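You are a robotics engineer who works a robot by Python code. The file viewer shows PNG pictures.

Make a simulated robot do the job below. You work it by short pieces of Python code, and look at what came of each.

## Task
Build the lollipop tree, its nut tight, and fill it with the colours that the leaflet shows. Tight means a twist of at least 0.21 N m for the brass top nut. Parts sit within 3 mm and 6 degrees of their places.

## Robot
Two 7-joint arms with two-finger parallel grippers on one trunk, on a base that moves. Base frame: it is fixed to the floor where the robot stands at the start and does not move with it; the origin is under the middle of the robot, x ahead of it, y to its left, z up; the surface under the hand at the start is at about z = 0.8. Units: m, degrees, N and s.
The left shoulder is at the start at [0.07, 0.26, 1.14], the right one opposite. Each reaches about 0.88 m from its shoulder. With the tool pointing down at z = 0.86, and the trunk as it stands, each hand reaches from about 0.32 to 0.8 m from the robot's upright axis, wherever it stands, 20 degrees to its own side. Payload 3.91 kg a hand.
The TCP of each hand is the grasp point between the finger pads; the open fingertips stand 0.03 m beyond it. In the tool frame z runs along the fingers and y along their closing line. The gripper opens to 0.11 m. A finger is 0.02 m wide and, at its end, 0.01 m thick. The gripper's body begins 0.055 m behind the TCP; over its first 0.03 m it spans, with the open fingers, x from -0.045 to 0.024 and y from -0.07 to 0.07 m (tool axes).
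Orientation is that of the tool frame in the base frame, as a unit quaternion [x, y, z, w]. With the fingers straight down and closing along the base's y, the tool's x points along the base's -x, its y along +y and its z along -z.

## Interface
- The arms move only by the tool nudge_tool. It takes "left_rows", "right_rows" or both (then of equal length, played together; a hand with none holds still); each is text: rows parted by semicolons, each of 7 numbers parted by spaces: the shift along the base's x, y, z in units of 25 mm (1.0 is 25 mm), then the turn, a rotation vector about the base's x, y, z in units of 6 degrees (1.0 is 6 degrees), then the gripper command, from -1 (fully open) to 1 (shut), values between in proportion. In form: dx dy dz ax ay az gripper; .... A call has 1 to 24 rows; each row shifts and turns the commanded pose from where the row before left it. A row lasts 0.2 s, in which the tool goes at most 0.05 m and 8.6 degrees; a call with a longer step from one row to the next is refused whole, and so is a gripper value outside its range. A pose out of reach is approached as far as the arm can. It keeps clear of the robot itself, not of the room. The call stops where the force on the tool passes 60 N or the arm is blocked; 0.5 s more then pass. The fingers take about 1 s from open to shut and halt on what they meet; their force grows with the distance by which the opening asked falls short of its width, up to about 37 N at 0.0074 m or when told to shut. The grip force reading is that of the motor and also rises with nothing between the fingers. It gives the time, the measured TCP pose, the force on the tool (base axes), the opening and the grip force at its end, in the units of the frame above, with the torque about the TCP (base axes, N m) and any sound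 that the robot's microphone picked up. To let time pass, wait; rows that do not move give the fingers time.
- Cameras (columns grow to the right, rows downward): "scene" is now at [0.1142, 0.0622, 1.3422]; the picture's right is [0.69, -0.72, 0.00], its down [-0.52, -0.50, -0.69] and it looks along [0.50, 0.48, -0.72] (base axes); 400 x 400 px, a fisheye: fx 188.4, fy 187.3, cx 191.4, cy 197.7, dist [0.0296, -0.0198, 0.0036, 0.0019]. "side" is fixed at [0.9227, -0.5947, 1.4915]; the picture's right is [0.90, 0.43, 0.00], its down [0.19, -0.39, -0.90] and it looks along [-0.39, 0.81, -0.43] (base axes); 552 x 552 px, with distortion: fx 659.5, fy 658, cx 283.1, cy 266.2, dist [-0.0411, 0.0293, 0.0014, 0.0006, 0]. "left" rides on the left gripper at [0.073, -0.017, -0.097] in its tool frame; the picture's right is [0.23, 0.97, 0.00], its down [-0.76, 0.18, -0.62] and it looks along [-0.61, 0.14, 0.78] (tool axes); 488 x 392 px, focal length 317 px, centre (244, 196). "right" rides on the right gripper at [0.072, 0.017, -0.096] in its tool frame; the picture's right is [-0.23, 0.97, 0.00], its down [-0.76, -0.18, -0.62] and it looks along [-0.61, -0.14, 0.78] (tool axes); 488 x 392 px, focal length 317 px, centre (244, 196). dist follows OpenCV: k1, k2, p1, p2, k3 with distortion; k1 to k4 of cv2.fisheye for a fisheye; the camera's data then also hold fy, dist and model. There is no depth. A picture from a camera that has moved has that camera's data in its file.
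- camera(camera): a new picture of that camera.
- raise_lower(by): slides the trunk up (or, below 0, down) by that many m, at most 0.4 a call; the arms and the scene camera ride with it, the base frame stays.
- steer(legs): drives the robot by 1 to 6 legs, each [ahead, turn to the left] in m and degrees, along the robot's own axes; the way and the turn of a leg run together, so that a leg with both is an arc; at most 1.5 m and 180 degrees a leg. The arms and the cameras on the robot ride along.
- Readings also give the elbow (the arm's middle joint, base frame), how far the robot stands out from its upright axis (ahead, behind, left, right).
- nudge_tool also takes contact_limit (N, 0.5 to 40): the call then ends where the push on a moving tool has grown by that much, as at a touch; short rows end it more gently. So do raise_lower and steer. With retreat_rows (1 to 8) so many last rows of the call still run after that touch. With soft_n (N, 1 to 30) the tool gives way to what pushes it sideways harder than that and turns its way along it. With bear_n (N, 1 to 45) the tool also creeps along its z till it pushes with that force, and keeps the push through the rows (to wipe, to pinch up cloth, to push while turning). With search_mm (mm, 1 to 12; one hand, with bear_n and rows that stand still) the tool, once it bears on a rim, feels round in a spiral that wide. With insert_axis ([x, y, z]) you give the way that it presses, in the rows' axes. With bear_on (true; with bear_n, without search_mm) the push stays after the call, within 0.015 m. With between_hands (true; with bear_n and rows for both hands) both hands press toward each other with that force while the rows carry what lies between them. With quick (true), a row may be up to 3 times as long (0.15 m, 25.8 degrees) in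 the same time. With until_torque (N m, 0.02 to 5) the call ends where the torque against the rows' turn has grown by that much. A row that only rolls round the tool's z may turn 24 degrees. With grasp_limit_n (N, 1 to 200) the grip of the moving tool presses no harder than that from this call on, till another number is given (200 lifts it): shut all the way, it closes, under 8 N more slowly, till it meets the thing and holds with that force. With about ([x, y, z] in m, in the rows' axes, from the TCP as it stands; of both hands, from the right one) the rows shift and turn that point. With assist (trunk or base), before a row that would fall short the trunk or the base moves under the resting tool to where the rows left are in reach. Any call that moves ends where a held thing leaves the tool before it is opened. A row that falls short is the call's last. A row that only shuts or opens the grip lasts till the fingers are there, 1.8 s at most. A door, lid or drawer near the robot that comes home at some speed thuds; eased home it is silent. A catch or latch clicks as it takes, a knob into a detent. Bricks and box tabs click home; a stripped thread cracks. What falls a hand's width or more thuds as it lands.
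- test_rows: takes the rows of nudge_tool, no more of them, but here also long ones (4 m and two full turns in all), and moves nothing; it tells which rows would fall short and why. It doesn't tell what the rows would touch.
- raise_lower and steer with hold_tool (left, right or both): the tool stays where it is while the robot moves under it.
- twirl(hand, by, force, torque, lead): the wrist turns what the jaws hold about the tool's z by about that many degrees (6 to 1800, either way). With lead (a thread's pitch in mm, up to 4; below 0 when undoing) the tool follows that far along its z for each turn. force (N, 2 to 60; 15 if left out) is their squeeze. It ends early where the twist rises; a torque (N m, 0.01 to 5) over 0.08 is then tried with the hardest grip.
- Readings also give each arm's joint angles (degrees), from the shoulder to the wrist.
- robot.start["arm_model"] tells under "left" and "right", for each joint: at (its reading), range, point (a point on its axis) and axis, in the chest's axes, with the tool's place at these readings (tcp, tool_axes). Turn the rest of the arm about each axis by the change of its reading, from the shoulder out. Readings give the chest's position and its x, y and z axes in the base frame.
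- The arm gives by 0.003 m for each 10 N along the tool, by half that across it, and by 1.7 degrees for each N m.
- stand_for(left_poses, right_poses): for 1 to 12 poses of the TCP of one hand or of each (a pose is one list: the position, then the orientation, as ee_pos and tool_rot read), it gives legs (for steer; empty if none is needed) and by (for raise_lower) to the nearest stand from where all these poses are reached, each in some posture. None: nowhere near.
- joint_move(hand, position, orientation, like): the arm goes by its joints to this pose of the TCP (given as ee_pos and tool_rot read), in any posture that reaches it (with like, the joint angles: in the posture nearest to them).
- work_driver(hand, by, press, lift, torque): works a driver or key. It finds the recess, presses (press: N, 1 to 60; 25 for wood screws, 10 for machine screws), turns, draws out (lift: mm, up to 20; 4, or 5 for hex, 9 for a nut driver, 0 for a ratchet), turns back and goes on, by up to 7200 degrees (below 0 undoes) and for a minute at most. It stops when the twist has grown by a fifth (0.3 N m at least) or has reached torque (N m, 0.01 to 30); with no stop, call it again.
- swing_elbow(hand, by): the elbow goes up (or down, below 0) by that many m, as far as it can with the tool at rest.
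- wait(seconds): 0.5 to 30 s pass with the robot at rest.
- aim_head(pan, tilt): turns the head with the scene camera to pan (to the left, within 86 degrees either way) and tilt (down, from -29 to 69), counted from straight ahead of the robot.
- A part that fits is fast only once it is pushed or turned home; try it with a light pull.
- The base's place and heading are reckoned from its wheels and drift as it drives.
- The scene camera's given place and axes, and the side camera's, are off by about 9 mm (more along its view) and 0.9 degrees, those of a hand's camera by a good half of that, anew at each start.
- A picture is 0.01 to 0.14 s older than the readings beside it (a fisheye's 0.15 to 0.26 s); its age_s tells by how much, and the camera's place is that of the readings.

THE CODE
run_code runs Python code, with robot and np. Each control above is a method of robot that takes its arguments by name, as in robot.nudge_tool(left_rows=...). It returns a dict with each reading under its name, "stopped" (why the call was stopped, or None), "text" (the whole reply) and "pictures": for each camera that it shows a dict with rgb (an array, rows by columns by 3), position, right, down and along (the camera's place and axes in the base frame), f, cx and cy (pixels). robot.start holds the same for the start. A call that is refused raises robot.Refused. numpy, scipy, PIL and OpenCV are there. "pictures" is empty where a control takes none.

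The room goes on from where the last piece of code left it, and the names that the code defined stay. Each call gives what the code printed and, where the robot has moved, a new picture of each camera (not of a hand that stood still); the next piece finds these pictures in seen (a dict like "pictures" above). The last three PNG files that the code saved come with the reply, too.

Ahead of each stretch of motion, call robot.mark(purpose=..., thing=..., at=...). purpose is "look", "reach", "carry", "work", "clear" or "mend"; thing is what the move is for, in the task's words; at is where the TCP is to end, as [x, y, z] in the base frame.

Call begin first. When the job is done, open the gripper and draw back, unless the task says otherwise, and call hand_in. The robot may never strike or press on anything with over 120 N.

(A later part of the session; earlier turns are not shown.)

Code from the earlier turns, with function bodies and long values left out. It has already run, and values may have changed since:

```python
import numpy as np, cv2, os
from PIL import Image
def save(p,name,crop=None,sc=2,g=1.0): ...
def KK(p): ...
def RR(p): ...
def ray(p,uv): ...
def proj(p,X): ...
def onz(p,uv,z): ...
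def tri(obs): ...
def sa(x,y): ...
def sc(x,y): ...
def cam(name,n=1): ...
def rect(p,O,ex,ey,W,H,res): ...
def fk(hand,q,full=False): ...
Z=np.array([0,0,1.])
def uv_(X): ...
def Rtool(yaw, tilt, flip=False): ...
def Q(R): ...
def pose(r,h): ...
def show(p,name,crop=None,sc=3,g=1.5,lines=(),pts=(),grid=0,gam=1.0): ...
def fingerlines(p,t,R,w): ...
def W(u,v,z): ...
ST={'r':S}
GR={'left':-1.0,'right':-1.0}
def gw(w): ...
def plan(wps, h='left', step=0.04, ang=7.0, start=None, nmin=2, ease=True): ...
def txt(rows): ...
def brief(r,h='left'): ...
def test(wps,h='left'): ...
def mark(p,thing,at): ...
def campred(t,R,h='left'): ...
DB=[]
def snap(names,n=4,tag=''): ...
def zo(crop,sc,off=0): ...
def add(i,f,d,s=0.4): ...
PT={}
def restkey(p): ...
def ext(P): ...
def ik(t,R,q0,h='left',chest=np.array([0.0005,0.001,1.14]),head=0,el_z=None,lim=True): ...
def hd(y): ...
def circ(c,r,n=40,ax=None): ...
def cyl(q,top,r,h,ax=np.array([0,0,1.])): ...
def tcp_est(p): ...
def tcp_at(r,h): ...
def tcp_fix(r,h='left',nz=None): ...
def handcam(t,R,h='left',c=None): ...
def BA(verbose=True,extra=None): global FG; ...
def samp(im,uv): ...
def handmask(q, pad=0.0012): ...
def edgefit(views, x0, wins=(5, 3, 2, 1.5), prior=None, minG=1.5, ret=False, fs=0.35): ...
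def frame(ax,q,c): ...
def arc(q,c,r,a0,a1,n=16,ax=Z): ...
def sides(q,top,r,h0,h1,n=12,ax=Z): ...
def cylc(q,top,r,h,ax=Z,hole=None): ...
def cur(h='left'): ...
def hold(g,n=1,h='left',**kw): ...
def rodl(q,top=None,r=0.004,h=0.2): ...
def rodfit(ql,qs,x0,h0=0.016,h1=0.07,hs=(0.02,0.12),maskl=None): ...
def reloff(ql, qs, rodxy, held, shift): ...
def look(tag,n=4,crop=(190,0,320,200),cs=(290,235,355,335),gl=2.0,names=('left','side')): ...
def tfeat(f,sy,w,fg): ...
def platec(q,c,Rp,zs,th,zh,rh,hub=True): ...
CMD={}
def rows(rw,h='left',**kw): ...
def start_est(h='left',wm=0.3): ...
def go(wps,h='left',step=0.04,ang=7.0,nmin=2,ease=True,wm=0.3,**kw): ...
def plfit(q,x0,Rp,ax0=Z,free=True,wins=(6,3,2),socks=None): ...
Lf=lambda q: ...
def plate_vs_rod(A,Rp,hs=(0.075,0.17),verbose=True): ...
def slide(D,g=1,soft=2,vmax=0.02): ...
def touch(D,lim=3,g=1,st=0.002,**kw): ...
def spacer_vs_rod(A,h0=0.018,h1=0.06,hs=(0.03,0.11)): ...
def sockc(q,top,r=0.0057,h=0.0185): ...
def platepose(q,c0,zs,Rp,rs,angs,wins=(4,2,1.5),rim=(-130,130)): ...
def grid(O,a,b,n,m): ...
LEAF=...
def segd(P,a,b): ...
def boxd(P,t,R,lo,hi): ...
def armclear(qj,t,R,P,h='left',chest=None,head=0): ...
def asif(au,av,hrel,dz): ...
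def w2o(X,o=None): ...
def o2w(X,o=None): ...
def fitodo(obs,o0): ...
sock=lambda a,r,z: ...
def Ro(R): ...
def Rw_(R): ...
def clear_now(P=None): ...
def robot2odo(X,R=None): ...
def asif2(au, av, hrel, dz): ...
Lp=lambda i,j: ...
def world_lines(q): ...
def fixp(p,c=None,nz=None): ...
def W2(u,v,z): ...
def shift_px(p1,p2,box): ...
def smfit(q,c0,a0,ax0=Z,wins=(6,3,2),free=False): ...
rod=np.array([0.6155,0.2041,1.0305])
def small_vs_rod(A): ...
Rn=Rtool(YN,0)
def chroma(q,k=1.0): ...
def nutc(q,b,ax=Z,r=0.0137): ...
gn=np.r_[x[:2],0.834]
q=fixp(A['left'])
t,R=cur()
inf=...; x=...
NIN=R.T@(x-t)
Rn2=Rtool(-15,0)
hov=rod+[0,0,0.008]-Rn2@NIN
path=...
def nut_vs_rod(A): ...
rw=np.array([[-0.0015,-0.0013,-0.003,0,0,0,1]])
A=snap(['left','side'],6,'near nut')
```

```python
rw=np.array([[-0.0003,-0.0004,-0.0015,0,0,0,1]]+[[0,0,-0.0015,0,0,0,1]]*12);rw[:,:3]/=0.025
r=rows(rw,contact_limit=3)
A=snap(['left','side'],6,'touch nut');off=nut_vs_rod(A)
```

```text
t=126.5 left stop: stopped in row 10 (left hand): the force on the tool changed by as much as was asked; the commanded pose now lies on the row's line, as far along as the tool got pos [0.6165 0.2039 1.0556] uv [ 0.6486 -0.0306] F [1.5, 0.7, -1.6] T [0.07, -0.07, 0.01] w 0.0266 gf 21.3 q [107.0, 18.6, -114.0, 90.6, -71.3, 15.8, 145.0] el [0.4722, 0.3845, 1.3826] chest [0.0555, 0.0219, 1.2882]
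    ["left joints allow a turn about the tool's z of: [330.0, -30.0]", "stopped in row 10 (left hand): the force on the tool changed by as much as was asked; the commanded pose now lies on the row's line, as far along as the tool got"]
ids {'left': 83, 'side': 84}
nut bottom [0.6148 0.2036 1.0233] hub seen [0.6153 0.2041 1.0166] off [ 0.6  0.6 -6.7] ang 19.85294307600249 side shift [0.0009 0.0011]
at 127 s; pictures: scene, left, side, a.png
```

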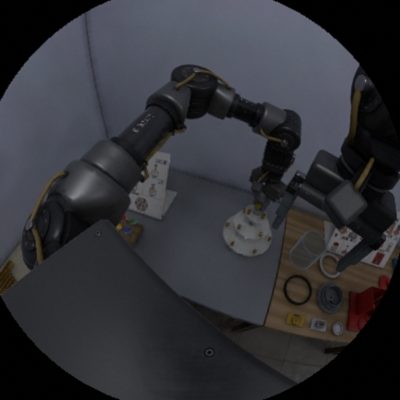

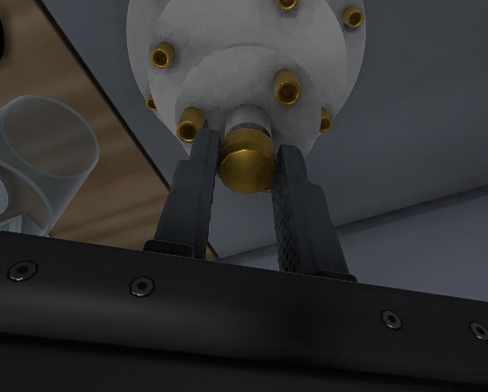

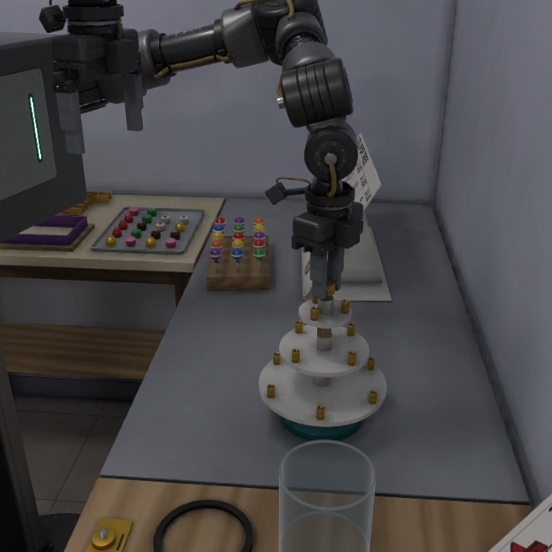

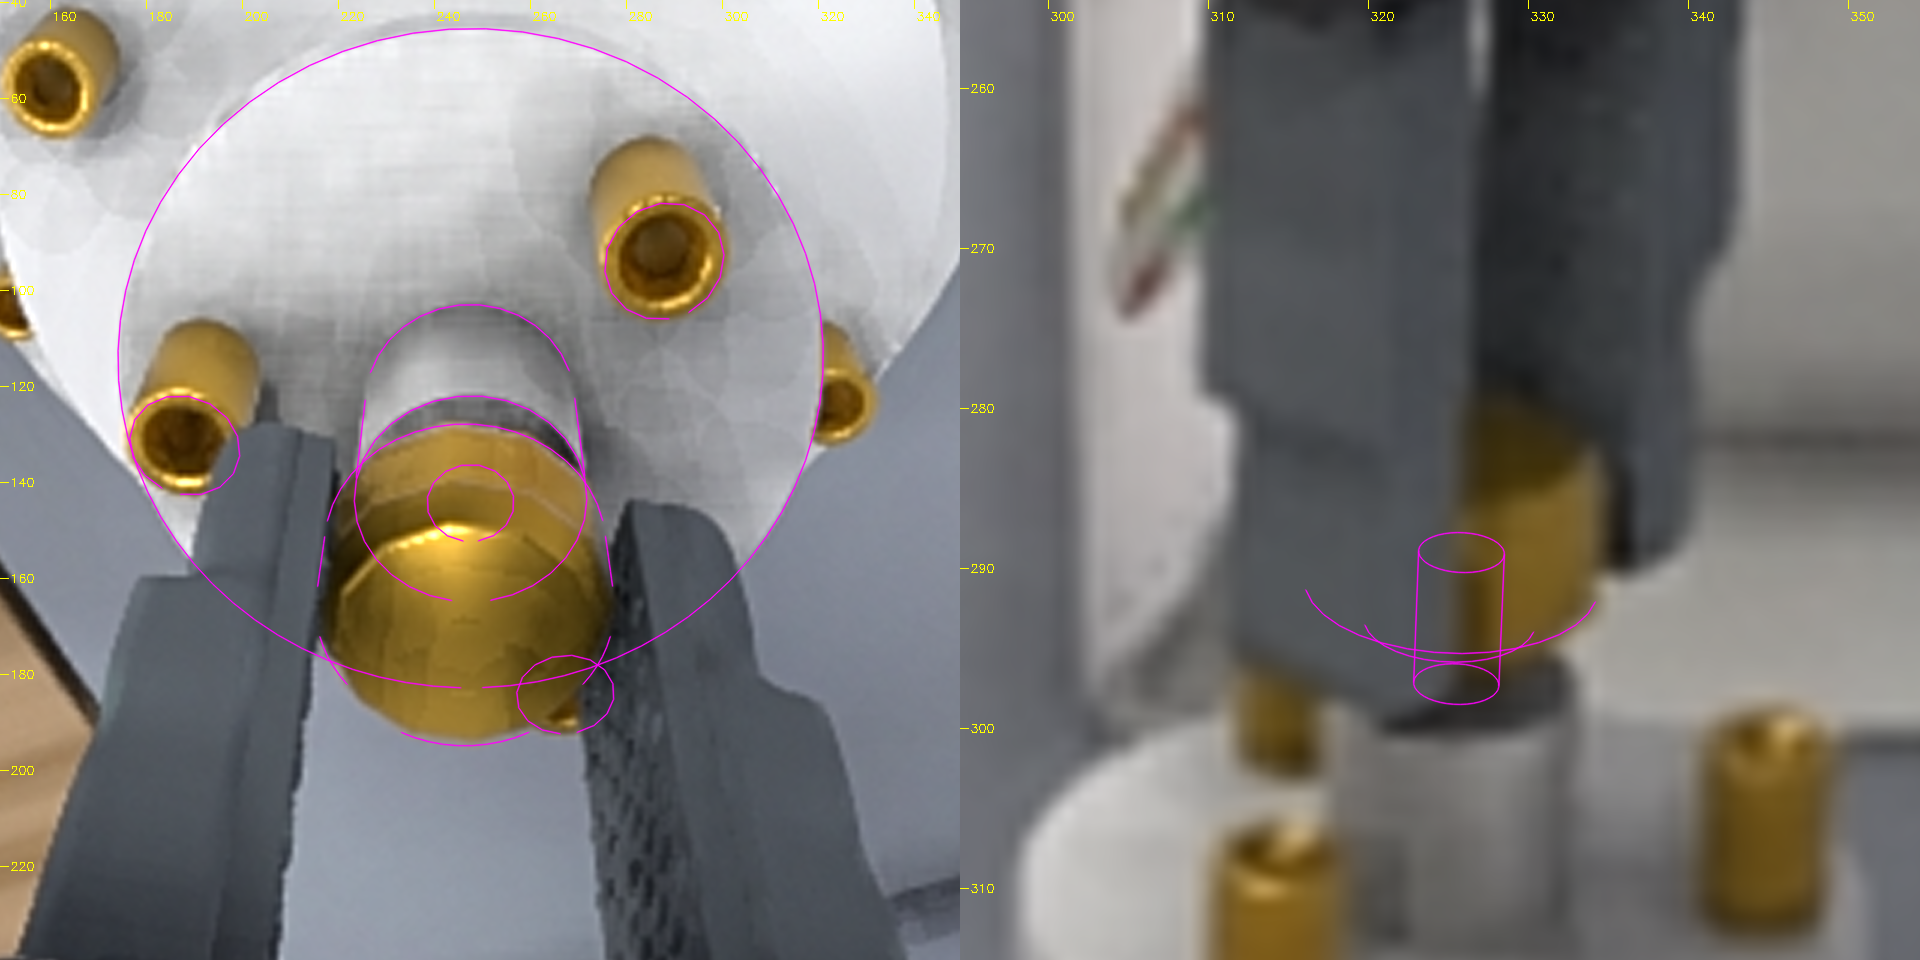

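```python
mark('work','brass top nut',cur()[0]-[0,0,0.006])
rw=[[0,0,0,0,0,0,1]]*2+[[0,0,0,0,0,-3.3,1]]*15
r=rows(rw,bear_n=4,until_torque=0.15);print(r['text'])
A=snap(['left','side'],6,'nut turn 1')
def nutgap(A,name='a.png'):
    t,R=cur();q=fixp(A['left']);qs=fixp(A['side'])
    c,ang,ax,inf,L=smfit(q,np.r_[rod[:2],1.0167],20.0,wins=(5,3,2))
    b=t+R@NIN;print('hub in tool',R.T@(c-t),'gap if unslipped %.2f'%((b-c)[2]*1000),'ang',ang,inf['mad'])
    a=show(q,None,(150,40,350,240),4.8,2,L+nutc(q,b),grid=20);bb=show(qs,None,(295,265,355,325),16,1.6,grid=10)
    Image.fromarray(np.hstack([a,bb])).save(name)
nutgap(A)
```

```text
t=130.7 left stop: None pos [0.6155 0.2043 1.0555] uv [ 0.6478 -0.0298] F [0.5, 2.3, 2.9] T [0.06, -0.03, 0.01] w 0.0266 gf 21.4 q [122.4, 6.8, -147.9, 95.5, -34.6, 27.7, -138.0] el [0.4504, 0.3205, 1.471] chest [0.0547, 0.0219, 1.2882]
    ["left joints allow a turn about the tool's z of: [30.0, -320.0]"]
clock: 130.7
left_ee_pos: [0.6155, 0.2043, 1.0555]
left_tool_rot: [-0.406, 0.914, 0.0, 0.0]
left_contact_force: [0.5, 2.3, 2.9]
left_ft_torque: [0.06, -0.03, 0.01]
left_grip_width: 0.0266
left_finger_force: 21.4
left_joint angles: [122.4, 6.8, -147.9, 95.5, -34.6, 27.7, -138.0]
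left_elbow: [0.4504, 0.3205, 1.471]
right_ee_pos: [0.3719, 0.0401, 1.2986]
right_tool_rot: [-0.012, 1.0, 0.0, 0.0]
right_contact_force: [0.4, 0.0, 0.7]
right_ft_torque: [0.02, -0.02, -0.01]
right_grip_width: 0.1101
right_finger_force: 0.1
right_joint angles: [131.1, 0.7, -76.0, 112.6, -84.0, 42.8, -150.5]
right_elbow: [0.4115, -0.2066, 1.5411]
left joints allow a turn about the tool's z of: [30.0, -320.0]
trunk travel left (down, up): [-0.798, 0.142]
robot x, y, heading: [0.0586, 0.021, 1.8]
stands out: [0.622, 0.284, 0.358, 0.323]
chest position: [0.0547, 0.0219, 1.2882]
chest axes: [[0.9997, 0.0242, 0.0001], [-0.0242, 0.9997, -0.0005], [-0.0001, 0.0005, 1.0]]
head pan, tilt: [44.0, 46.4]
ids {'left': 85, 'side': 86}
hub in tool [0.0003 0.0005 0.0379] gap if unslipped 5.44 ang 19.052407324094304 0.30352590809575847
at 131 s; pictures: scene, left, side, a.png
```

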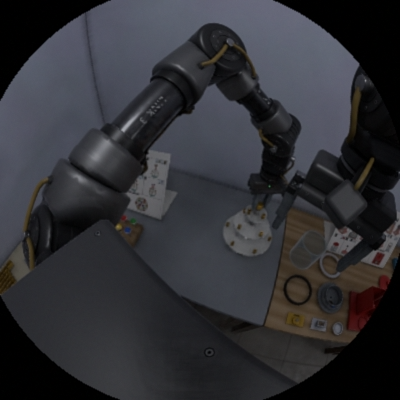

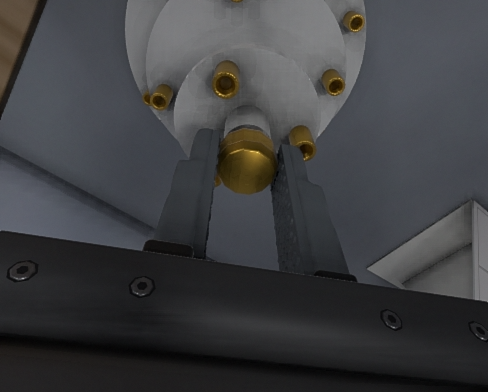

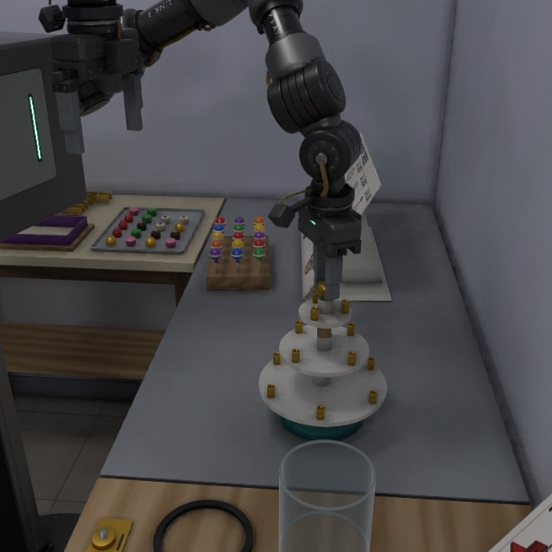

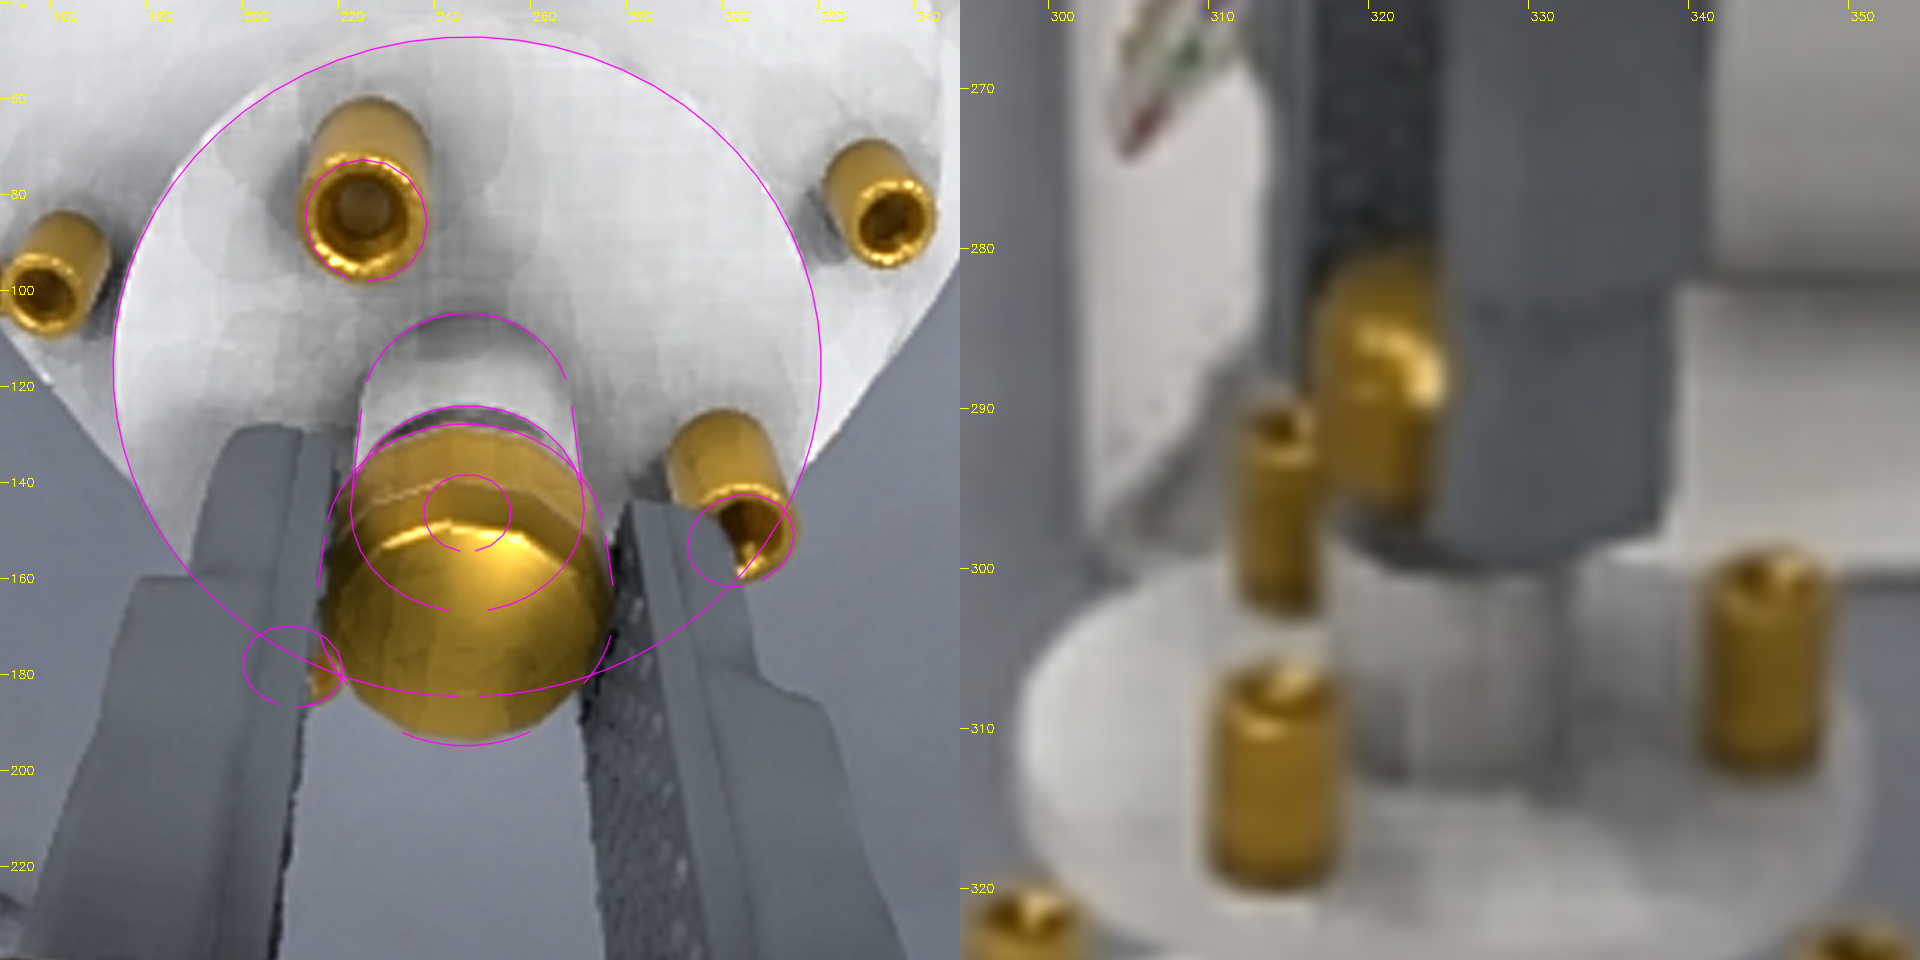

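```python
r=robot.twirl(hand='left',by=1800,force=15,torque=0.30,lead=1.25);ST['r']=r;CMD['left']=list(pose(r,'left'));GR['left']=gw(r['left_grip_width']);brief(r);print({k:v for k,v in r.items() if not k.startswith(('left_','right_')) and k not in('text','pictures')})
A=snap(['left','side','scene'],6,'nut twirl 1');nutgap(A)
print('big plate',shift_px(DB[60],A['side'],(255,380,392,428)))
```

```text
t=198.1 left stop: None pos [0.6141 0.2023 1.0514] uv [ 0.6458 -0.0312] F [-0.2, 1.0, 0.2] T [-0.01, -0.01, -0.01] w 0.042 gf 0.1 q [105.6, 18.9, -113.0, 90.2, -72.0, 15.0, -162.9] el [0.4752, 0.3874, 1.378] chest [0.056, 0.0206, 1.2897]
    ['fingers rolled: 1090.0', 'strokes: 7']
{'stopped': None, 'clock': 198.1, 'trunk travel left (down, up)': [-0.798, 0.142], 'robot x, y, heading': [0.0586, 0.021, 1.8], 'stands out': [0.617, 0.284, 0.432, 0.323], 'chest position': [0.056, 0.0206, 1.2897], 'chest axes': [[0.9997, 0.0242, -0.0002], [-0.0242, 0.9997, 0.0], [0.0002, 0.0, 1.0]], 'head pan, tilt': [44.0, 46.4], 'fingers rolled': 1090.0, 'strokes': 7}
ids {'left': 87, 'side': 88, 'scene': 89}
hub in tool [-0.0014  0.0008  0.0344] gap if unslipped 2.04 ang 19.808235435473946 0.2636217647554969
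big plate (array([-0.0199,  0.0285], dtype=float32), 0.998)
at 198 s; pictures: scene, left, side, a.png
```

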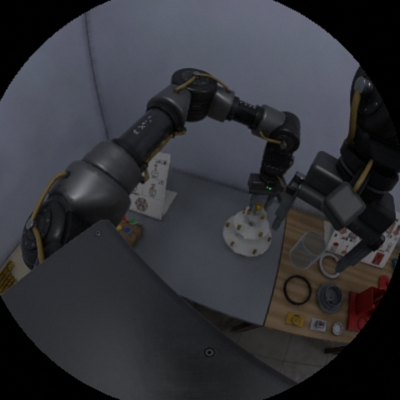

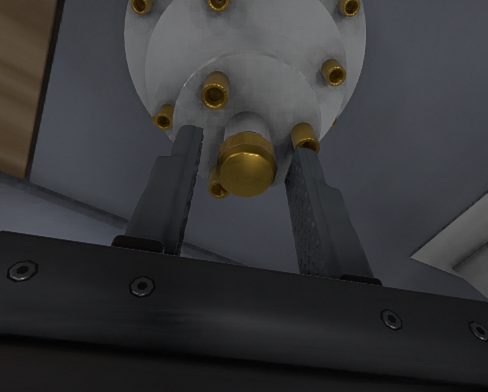

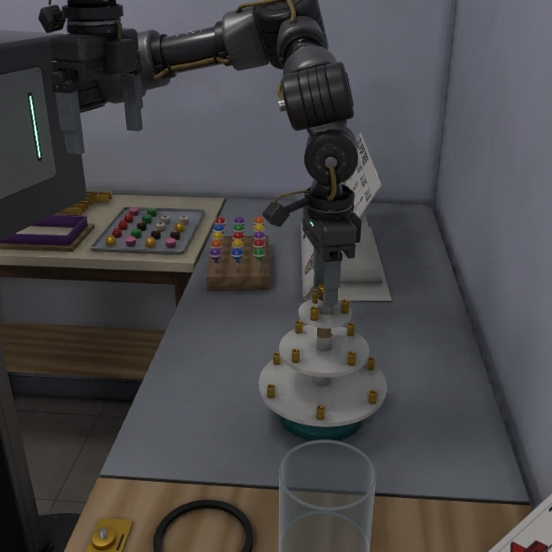

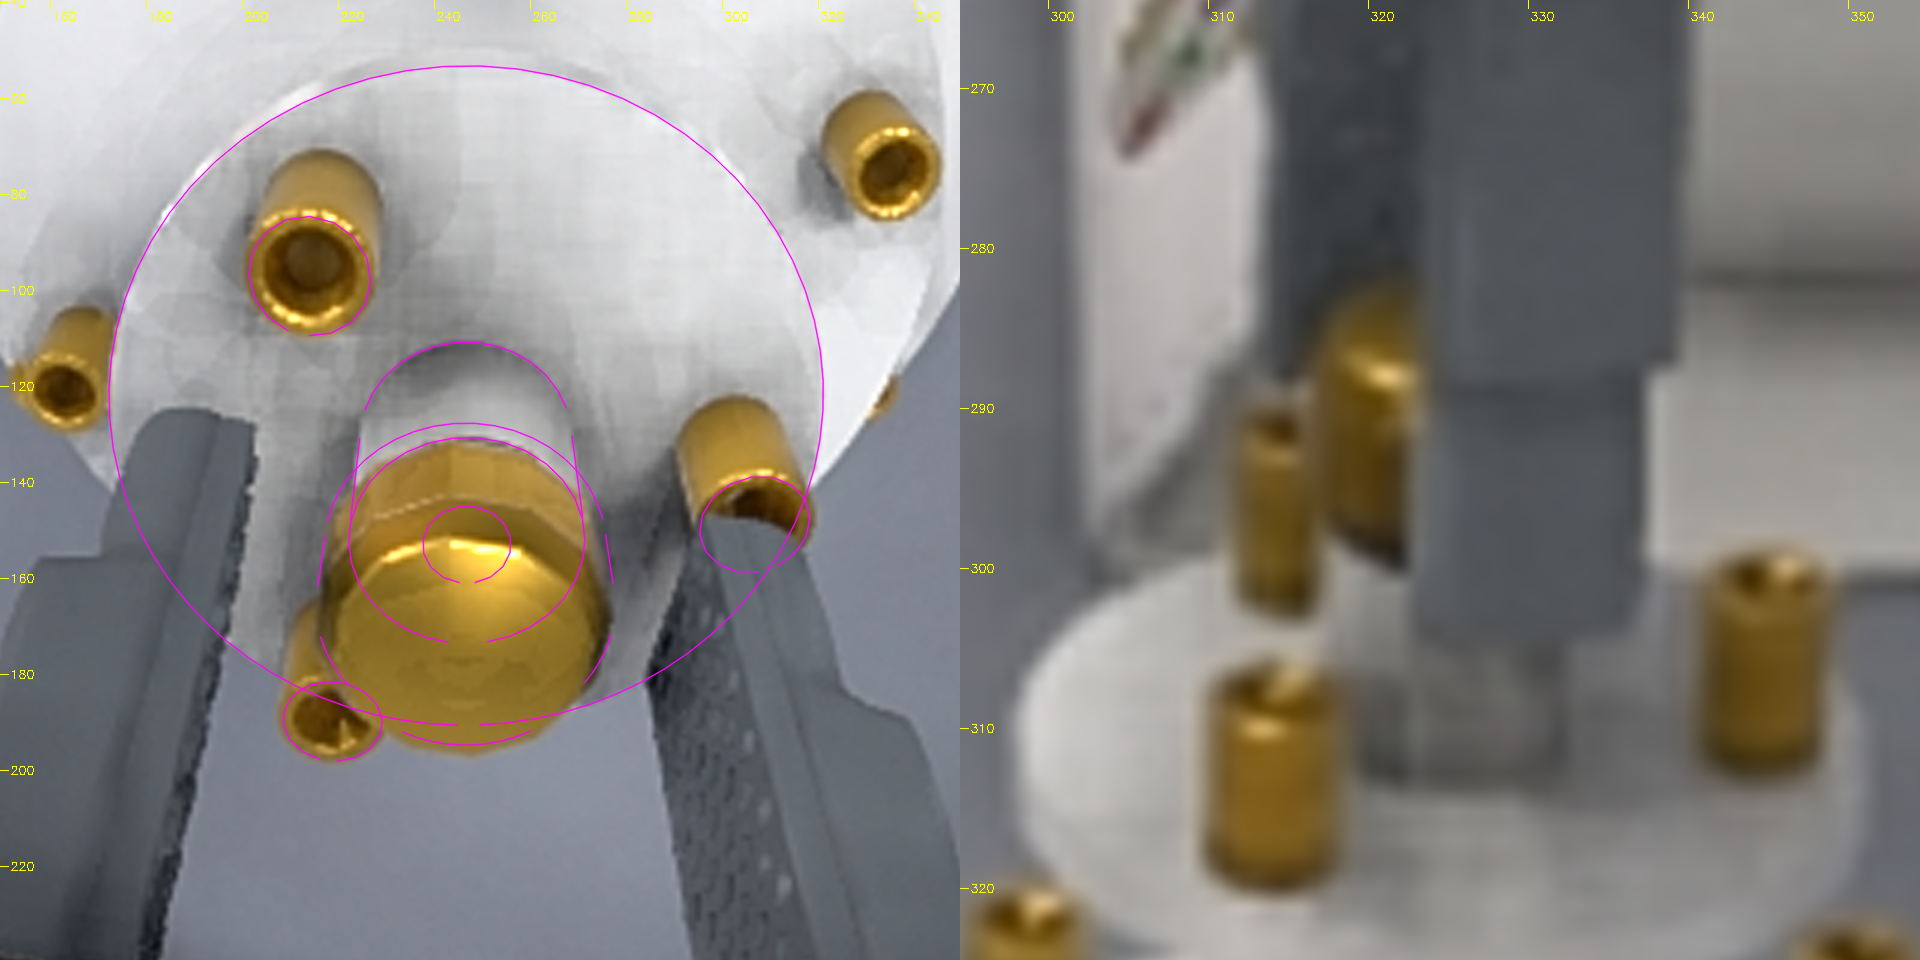

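```python
t,R=cur();d=R@np.array([-0.0012,0.0008,0]);print(d)
r=rows([[d[0]/.025,d[1]/.025,0,0,0,0,GR['left']]])
r=robot.twirl(hand='left',by=720,force=15,torque=0.30,lead=1.25);ST['r']=r;CMD['left']=list(pose(r,'left'));GR['left']=gw(r['left_grip_width']);brief(r);print({k:v for k,v in r.items() if not k.startswith(('left_','right_')) and k not in('text','pictures')})
A=snap(['left','side','scene'],6,'nut twirl 2');nutgap(A)
print('big plate',shift_px(DB[60],A['side'],(255,380,392,428)))
```

```text
[ 0.0005  0.0014 -0.    ]
t=198.8 left stop: None pos [0.6153 0.2051 1.0511] uv [ 0.6479 -0.029 ] F [1.1, -0.3, 0.2] T [0.01, 0.01, 0.01] w 0.042 gf 0.0 q [106.9, 18.7, -115.0, 90.5, -70.2, 16.1, -162.5] el [0.4703, 0.3869, 1.3827] chest [0.0559, 0.0201, 1.2873]
    ["left joints allow a turn about the tool's z of: [10.0, -340.0]"]
t=233.4 left stop: the twist at the wrist rose to the torque asked for pos [0.6154 0.2032 1.0492] uv [ 0.6473 -0.0308] F [0.0, -0.6, 0.2] T [-0.01, 0.0, -0.02] w 0.0416 gf 0.0 q [99.6, 20.2, -101.5, 87.6, -82.4, 9.7, -12.7] el [0.4774, 0.3916, 1.3419] chest [0.0561, 0.0203, 1.2874]
    ['fingers rolled: 201.0', 'strokes: 4', 'stopped: the twist at the wrist rose to the torque asked for']
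{'stopped': 'the twist at the wrist rose to the torque asked for', 'clock': 233.4, 'trunk travel left (down, up)': [-0.798, 0.142], 'robot x, y, heading': [0.0586, 0.021, 1.8], 'stands out': [0.662, 0.284, 0.435, 0.323], 'chest position': [0.0561, 0.0203, 1.2874], 'chest axes': [[0.9997, 0.0242, -0.0002], [-0.0242, 0.9997, -0.0001], [0.0002, 0.0001, 1.0]], 'head pan, tilt': [44.0, 46.4], 'fingers rolled': 201.0, 'strokes': 4}
ids {'left': 90, 'side': 91, 'scene': 92}
hub in tool [-0.0005 -0.0005  0.0345] gap if unslipped 2.07 ang 19.482741345754118 0.2583068807407056
big plate (array([-0.139 ,  0.0179], dtype=float32), 0.997)
at 233 s; pictures: scene, left, side, a.png
```

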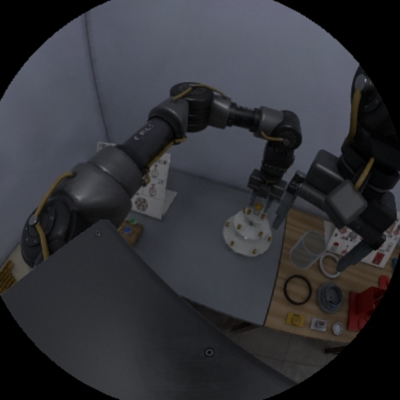

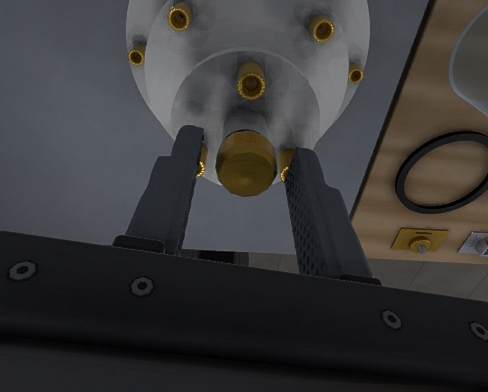

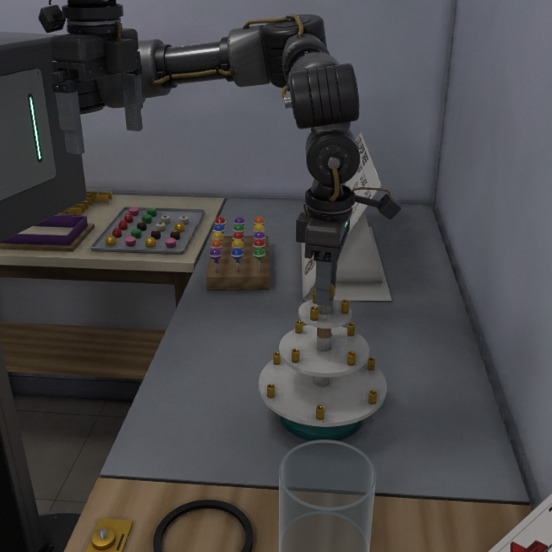

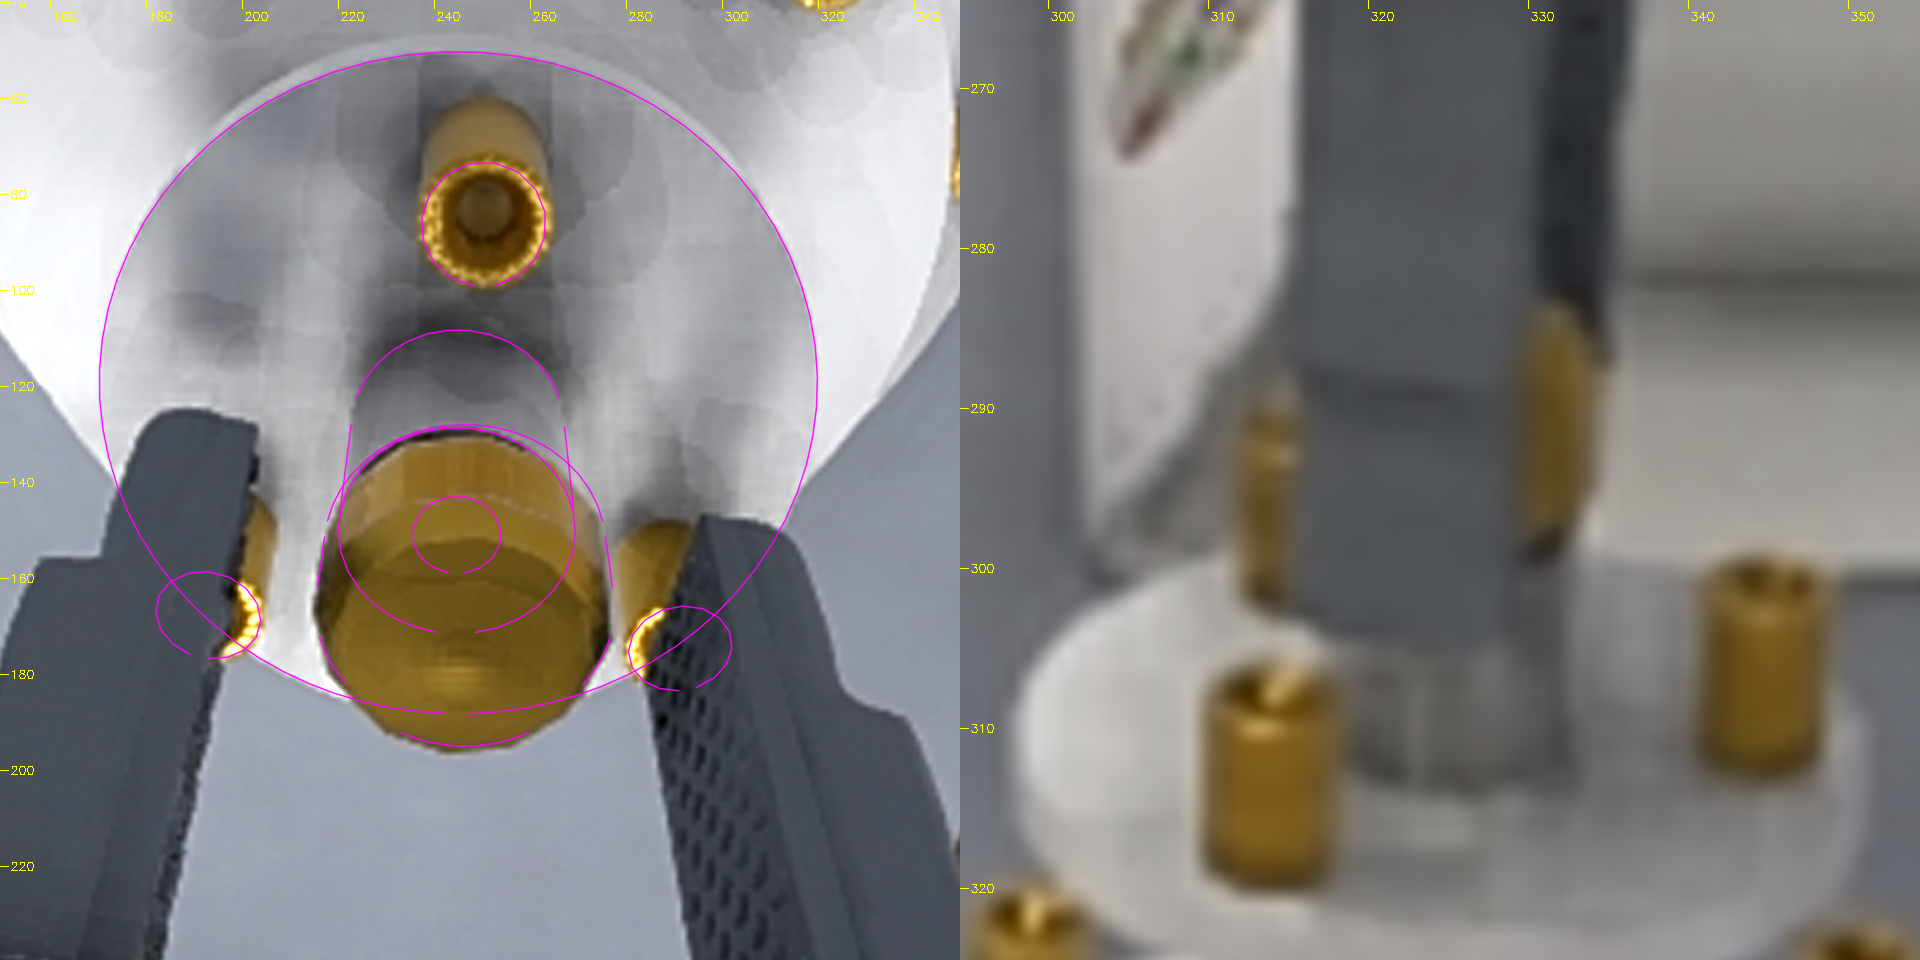

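```python
t,R=cur();mark('clear','brass top nut',t+[0,0,0.1])
r=robot.raise_lower(by=0.10);ST['r']=r;brief(r)
for h in('left','right'): CMD[h]=list(pose(r,h))
A=snap(['left','side','scene'],8,'tree built');t,R=cur();print('yaw',np.degrees(np.arctan2(-R[1,0],-R[0,0])))
q=fixp(A['left']);qs=fixp(A['side'])
a=show(q,None,(130,0,370,200),4.5,2,grid=20);b=show(qs,None,(255,270,395,445),900/175,1.6,grid=10)
h=min(len(a),len(b));Image.fromarray(np.hstack([a[:h],b[:h]])).save('a.png')
show(qs,'b.png',(300,275,350,325),18,1.6,[arc(qs,np.r_[rod[:2],1.0167],0.012,-90,90),arc(qs,np.r_[rod[:2],1.0207],0.0137,-90,90),arc(qs,np.r_[rod[:2],1.0317],0.0137,-90,90)],grid=10)
TIER={'b':dict(z=0.8635,R=0.1023,r=0.09,a=-10.2,n=6),'m':dict(z=0.9285,R=0.0704,r=0.059,a=65.5,n=4),'t':dict(z=0.9937,R=0.0402,r=0.030,a=19.5,n=3)}
for k,angs,rim in [('b',[0,60,180,240,300],(-115,115)),('m',[0,90,180,270],(-125,125)),('t',[0,240],(-110,110))]:
    T_=TIER[k];c,da,inf,L=platepose(qs,rod,T_['z'],T_['R'],T_['r'],[T_['a']+x for x in angs],rim=rim);print(k,c,T_['a']+da,inf['mad'])
```

```text
t=235.2 left stop: None pos [0.6155 0.2039 1.1497] uv [ 0.6477 -0.0302] F [0.0, 0.7, -0.3] T [-0.02, -0.03, -0.01] w 0.0416 gf 0.1 q [99.7, 20.1, -101.7, 87.6, -82.3, 9.7, -12.6] el [0.4794, 0.393, 1.442] chest [0.0559, 0.0219, 1.3883]
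ids {'left': 93, 'side': 94, 'scene': 95}
yaw -168.40030103813723
b [0.6157 0.2029] -10.49683324268049 0.1206785359932406
m [0.6155 0.2042] 65.01545827771216 0.09231214179047838
t [0.6149 0.204 ] 18.63734333606496 0.10295714102489222
at 235 s; pictures: scene, right, left, side, a.png, b.png
```

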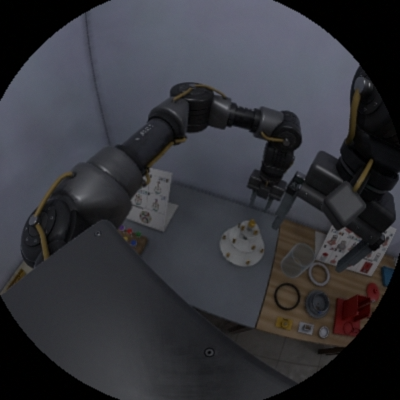

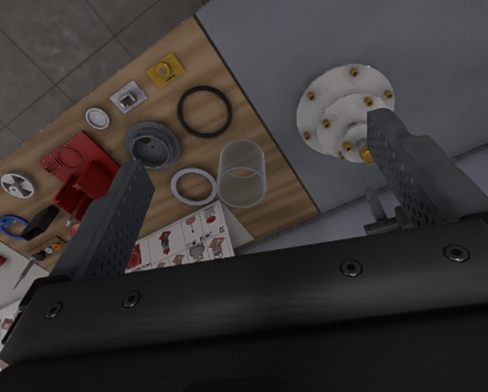

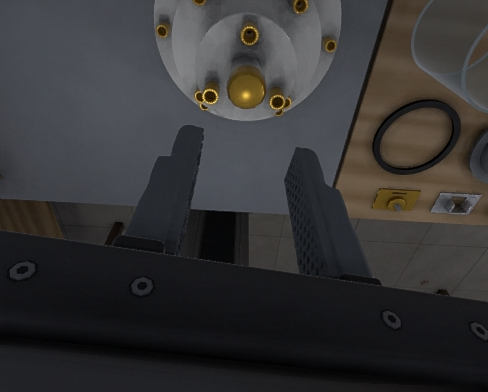

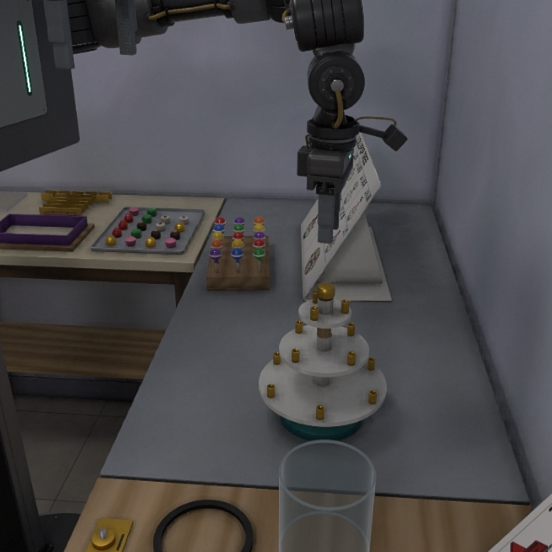

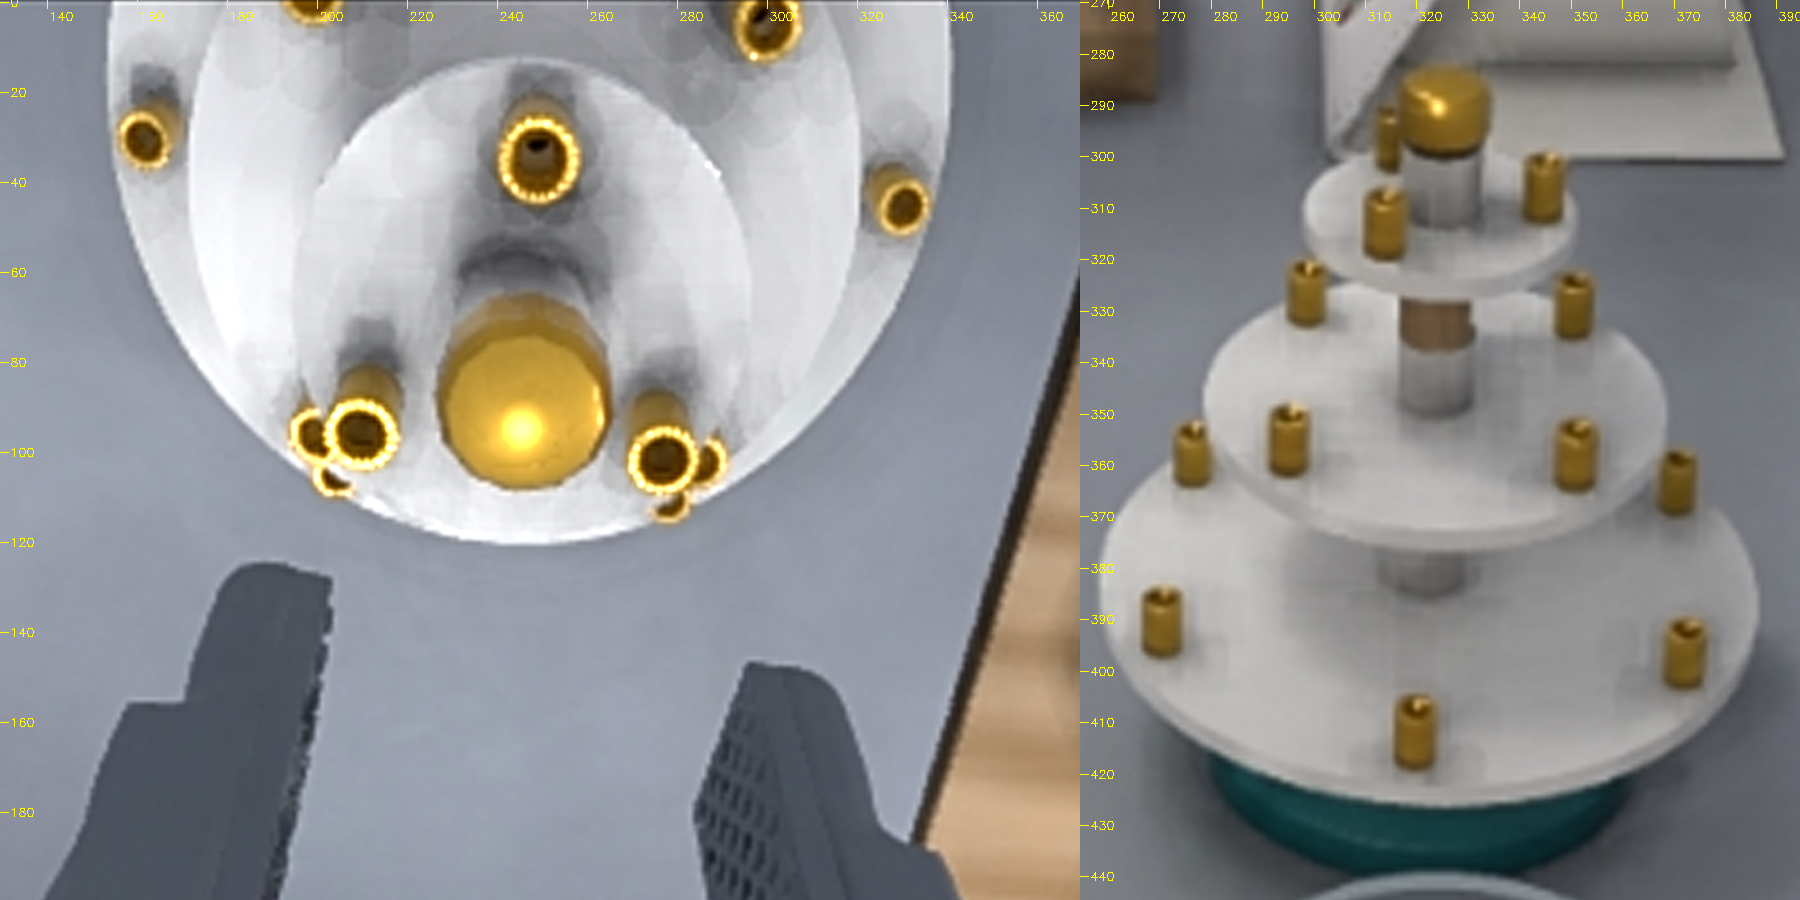

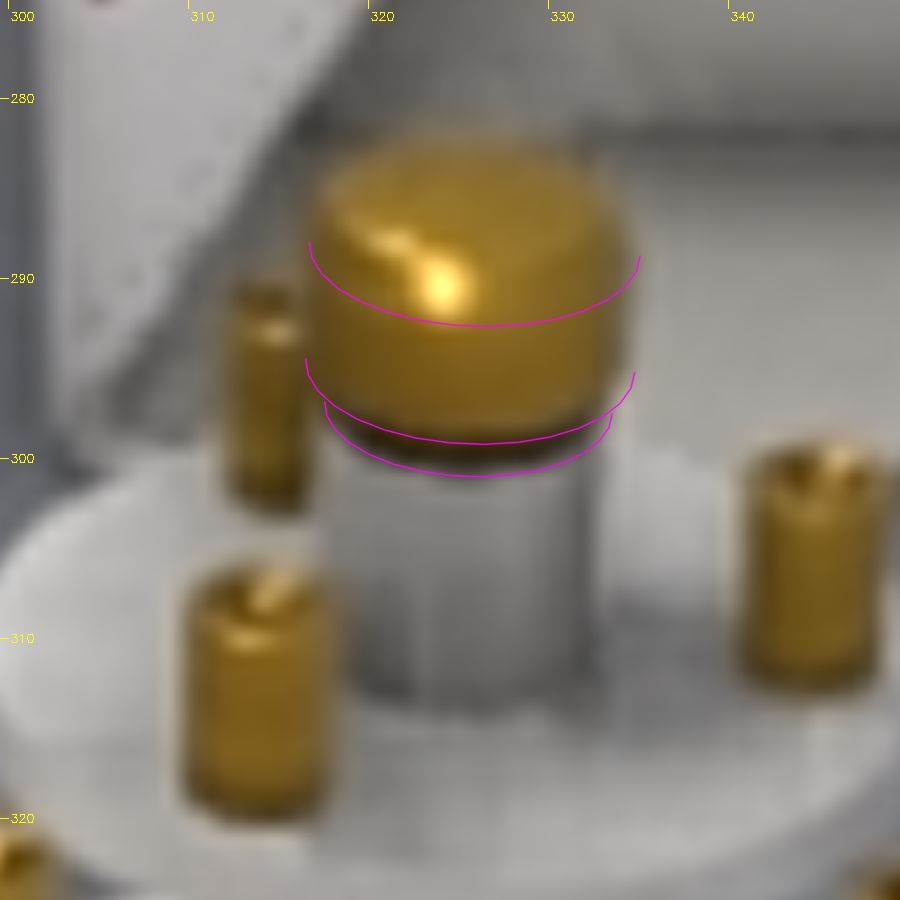

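```python
def sph(q,c,r,a0=0,a1=360,n=48):
    v=c-q['position'];D=np.linalg.norm(v);v=v/D;e1=np.cross(v,Z);e1/=np.linalg.norm(e1);e2=np.cross(e1,v)
    a=np.radians(np.linspace(a0,a1,n));cc=c-v*r*r/D;rr=r*np.sqrt(1-(r/D)**2)
    return proj(q,cc+rr*(np.cos(a)[:,None]*e2+np.sin(a)[:,None]*e1)) # 0 deg = top side, 180 = stick side
q=fixp(DB[7])
x,inf=edgefit([(q,lambda x,q:[sph(q,x[:3],x[3],-70,70,20),sph(q,x[:3],x[3],105,155,10),sph(q,x[:3],x[3],205,255,10)],handmask(q),1),(fixp(DB[5]),lambda x,q:[sph(q,x[:3],x[3],-70,70,20)],None,1)],[*PT['L41'],0.0125],wins=(4,2));print(x,PT['L41'],inf['mad'])
xs,inf=edgefit([(q,lambda y,q:sides(q,np.r_[x[:2]+y[:2]*[1,0],x[2]],y[2],0.024,0.04,12),None,1)],[0,0,0.002],wins=(4,2),prior=lambda y:y[1]*1000);print(xs)
d=ray(q,(53.5,132));s=np.linalg.norm(x[:2]-q['position'][:2])/np.linalg.norm(d[:2]);print('block top',q['position']+s*d)
for k,T_ in zip('bmt',[(-10.4,),(65.2,),(19.0,)]): TIER[k]['a']=T_[0]
rod=np.array([0.6154,0.2039,1.0305])
def sockp(k,i): T_=TIER[k];return np.r_[rod[:2],T_['z']+0.0185]+T_['r']*hd(T_['a']+360/T_['n']*i)
LO={(i,j):w2o(Lp(i,j)) for i in range(5) for j in range(3)}
COL=[['purple','blue','green'],['orange','yellow','red'],['yellow','red','purple'],['blue','green','yellow'],['red','purple','orange']]
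PLACED={}
def sphpts(c,r,n=60):
    i=np.arange(n)+.5;ph=np.arccos(1-2*i/n);th=np.pi*(1+5**.5)*i;return c+r*np.c_[np.cos(th)*np.sin(ph),np.sin(th)*np.sin(ph),np.cos(ph)]
def cloud(skipL=None,skipS=None):
    P=[w2o(LEAF)]
    for k,T_ in TIER.items():
        for z in (T_['z'],T_['z']-0.007):
            for f in (1,.85,.7,.5): P.append(circ(np.r_[rod[:2],z],T_['R']*f,90))
        for i in range(T_['n']):
            if (k,i)!=skipS: P+=[circ(sockp(k,i)-[0,0,h],0.006,12) for h in (0,0.009)]
    P+=[circ(np.r_[rod[:2],z],0.014,20) for z in np.arange(0.87,1.04,0.008)]
    for ij,c in LO.items():
        if ij!=skipL: P+=[sphpts(c,0.013),c-np.linspace(0,0.05,12)[:,None]*Z]
    for s,c in PLACED.items():
        if s!=skipS: P+=[sphpts(c,0.013),c-np.linspace(0,0.06,12)[:,None]*Z]
    return np.vstack(P)
HZ=0.021;LS=0.075
def handclear(P,t,R,w,held):
    B=[((-.024,-.062,-.11),(.024,.062,-.055)),((-.046,-.025,-.115),(0,.025,-.055)),((.066,-.035,-.135),(.105,0,-.095))]
    for s in(-1,1):
        y=sorted([s*w/2,s*(w/2+.0115)]);y2=sorted([s*w/2,s*(w/2+.017)])
        B+=[((-.01,y[0],0),(.01,y[1],.03)),((-.011,y2[0],-.055),(.011,y2[1],0.002))]
    d=min(boxd(P,t,R,lo,hi) for lo,hi in B)
    if held:
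        h=t+R[:,2]*HZ;d=min(d,np.linalg.norm(P-h,axis=1).min()-0.013,segd(P,h,h+R[:,2]*LS)-0.002)
    return d
def pathclear(wps,P,w,held,start=None,**kw):
    rw,X,Rs=plan(wps,start=start,step=0.006,ang=3);ds=[handclear(P,x,R.as_matrix(),w,held) for x,R in zip(X,Rs)]
    i=int(np.argmin(ds));return round(ds[i],4),X[i].round(3).tolist()
t,R=cur();ij=(1,1);PY=-107.6;Rp=Rtool(PY,0);g=LO[ij]+[0,0,HZ]
path=[(W2(0.60,0.2,1.09),Rtool(-140,0),gw(0.036)),(g+[0.02,-0.03,0.09],Rp),(g+[0,0,0.04],Rp)]
print(pathclear(path,cloud(),0.036,False),pathclear([(g,Rp)],cloud(ij),0.036,False,start=(g+[0,0,.04],Rp)));test(path+[(g,Rp)])
```

```text
[0.1785 0.7127 0.8804 0.0134] [0.1768 0.7133 0.8809] 0.3735844096797463
[0.0008 0.     0.0018]
block top [0.1787 0.7131 0.8347]
(np.float64(0.0231), [0.255, 0.585, 0.942]) (np.float64(0.0099), [0.255, 0.585, 0.909])
every row is in reach
at 235 s; pictures: scene, side
```

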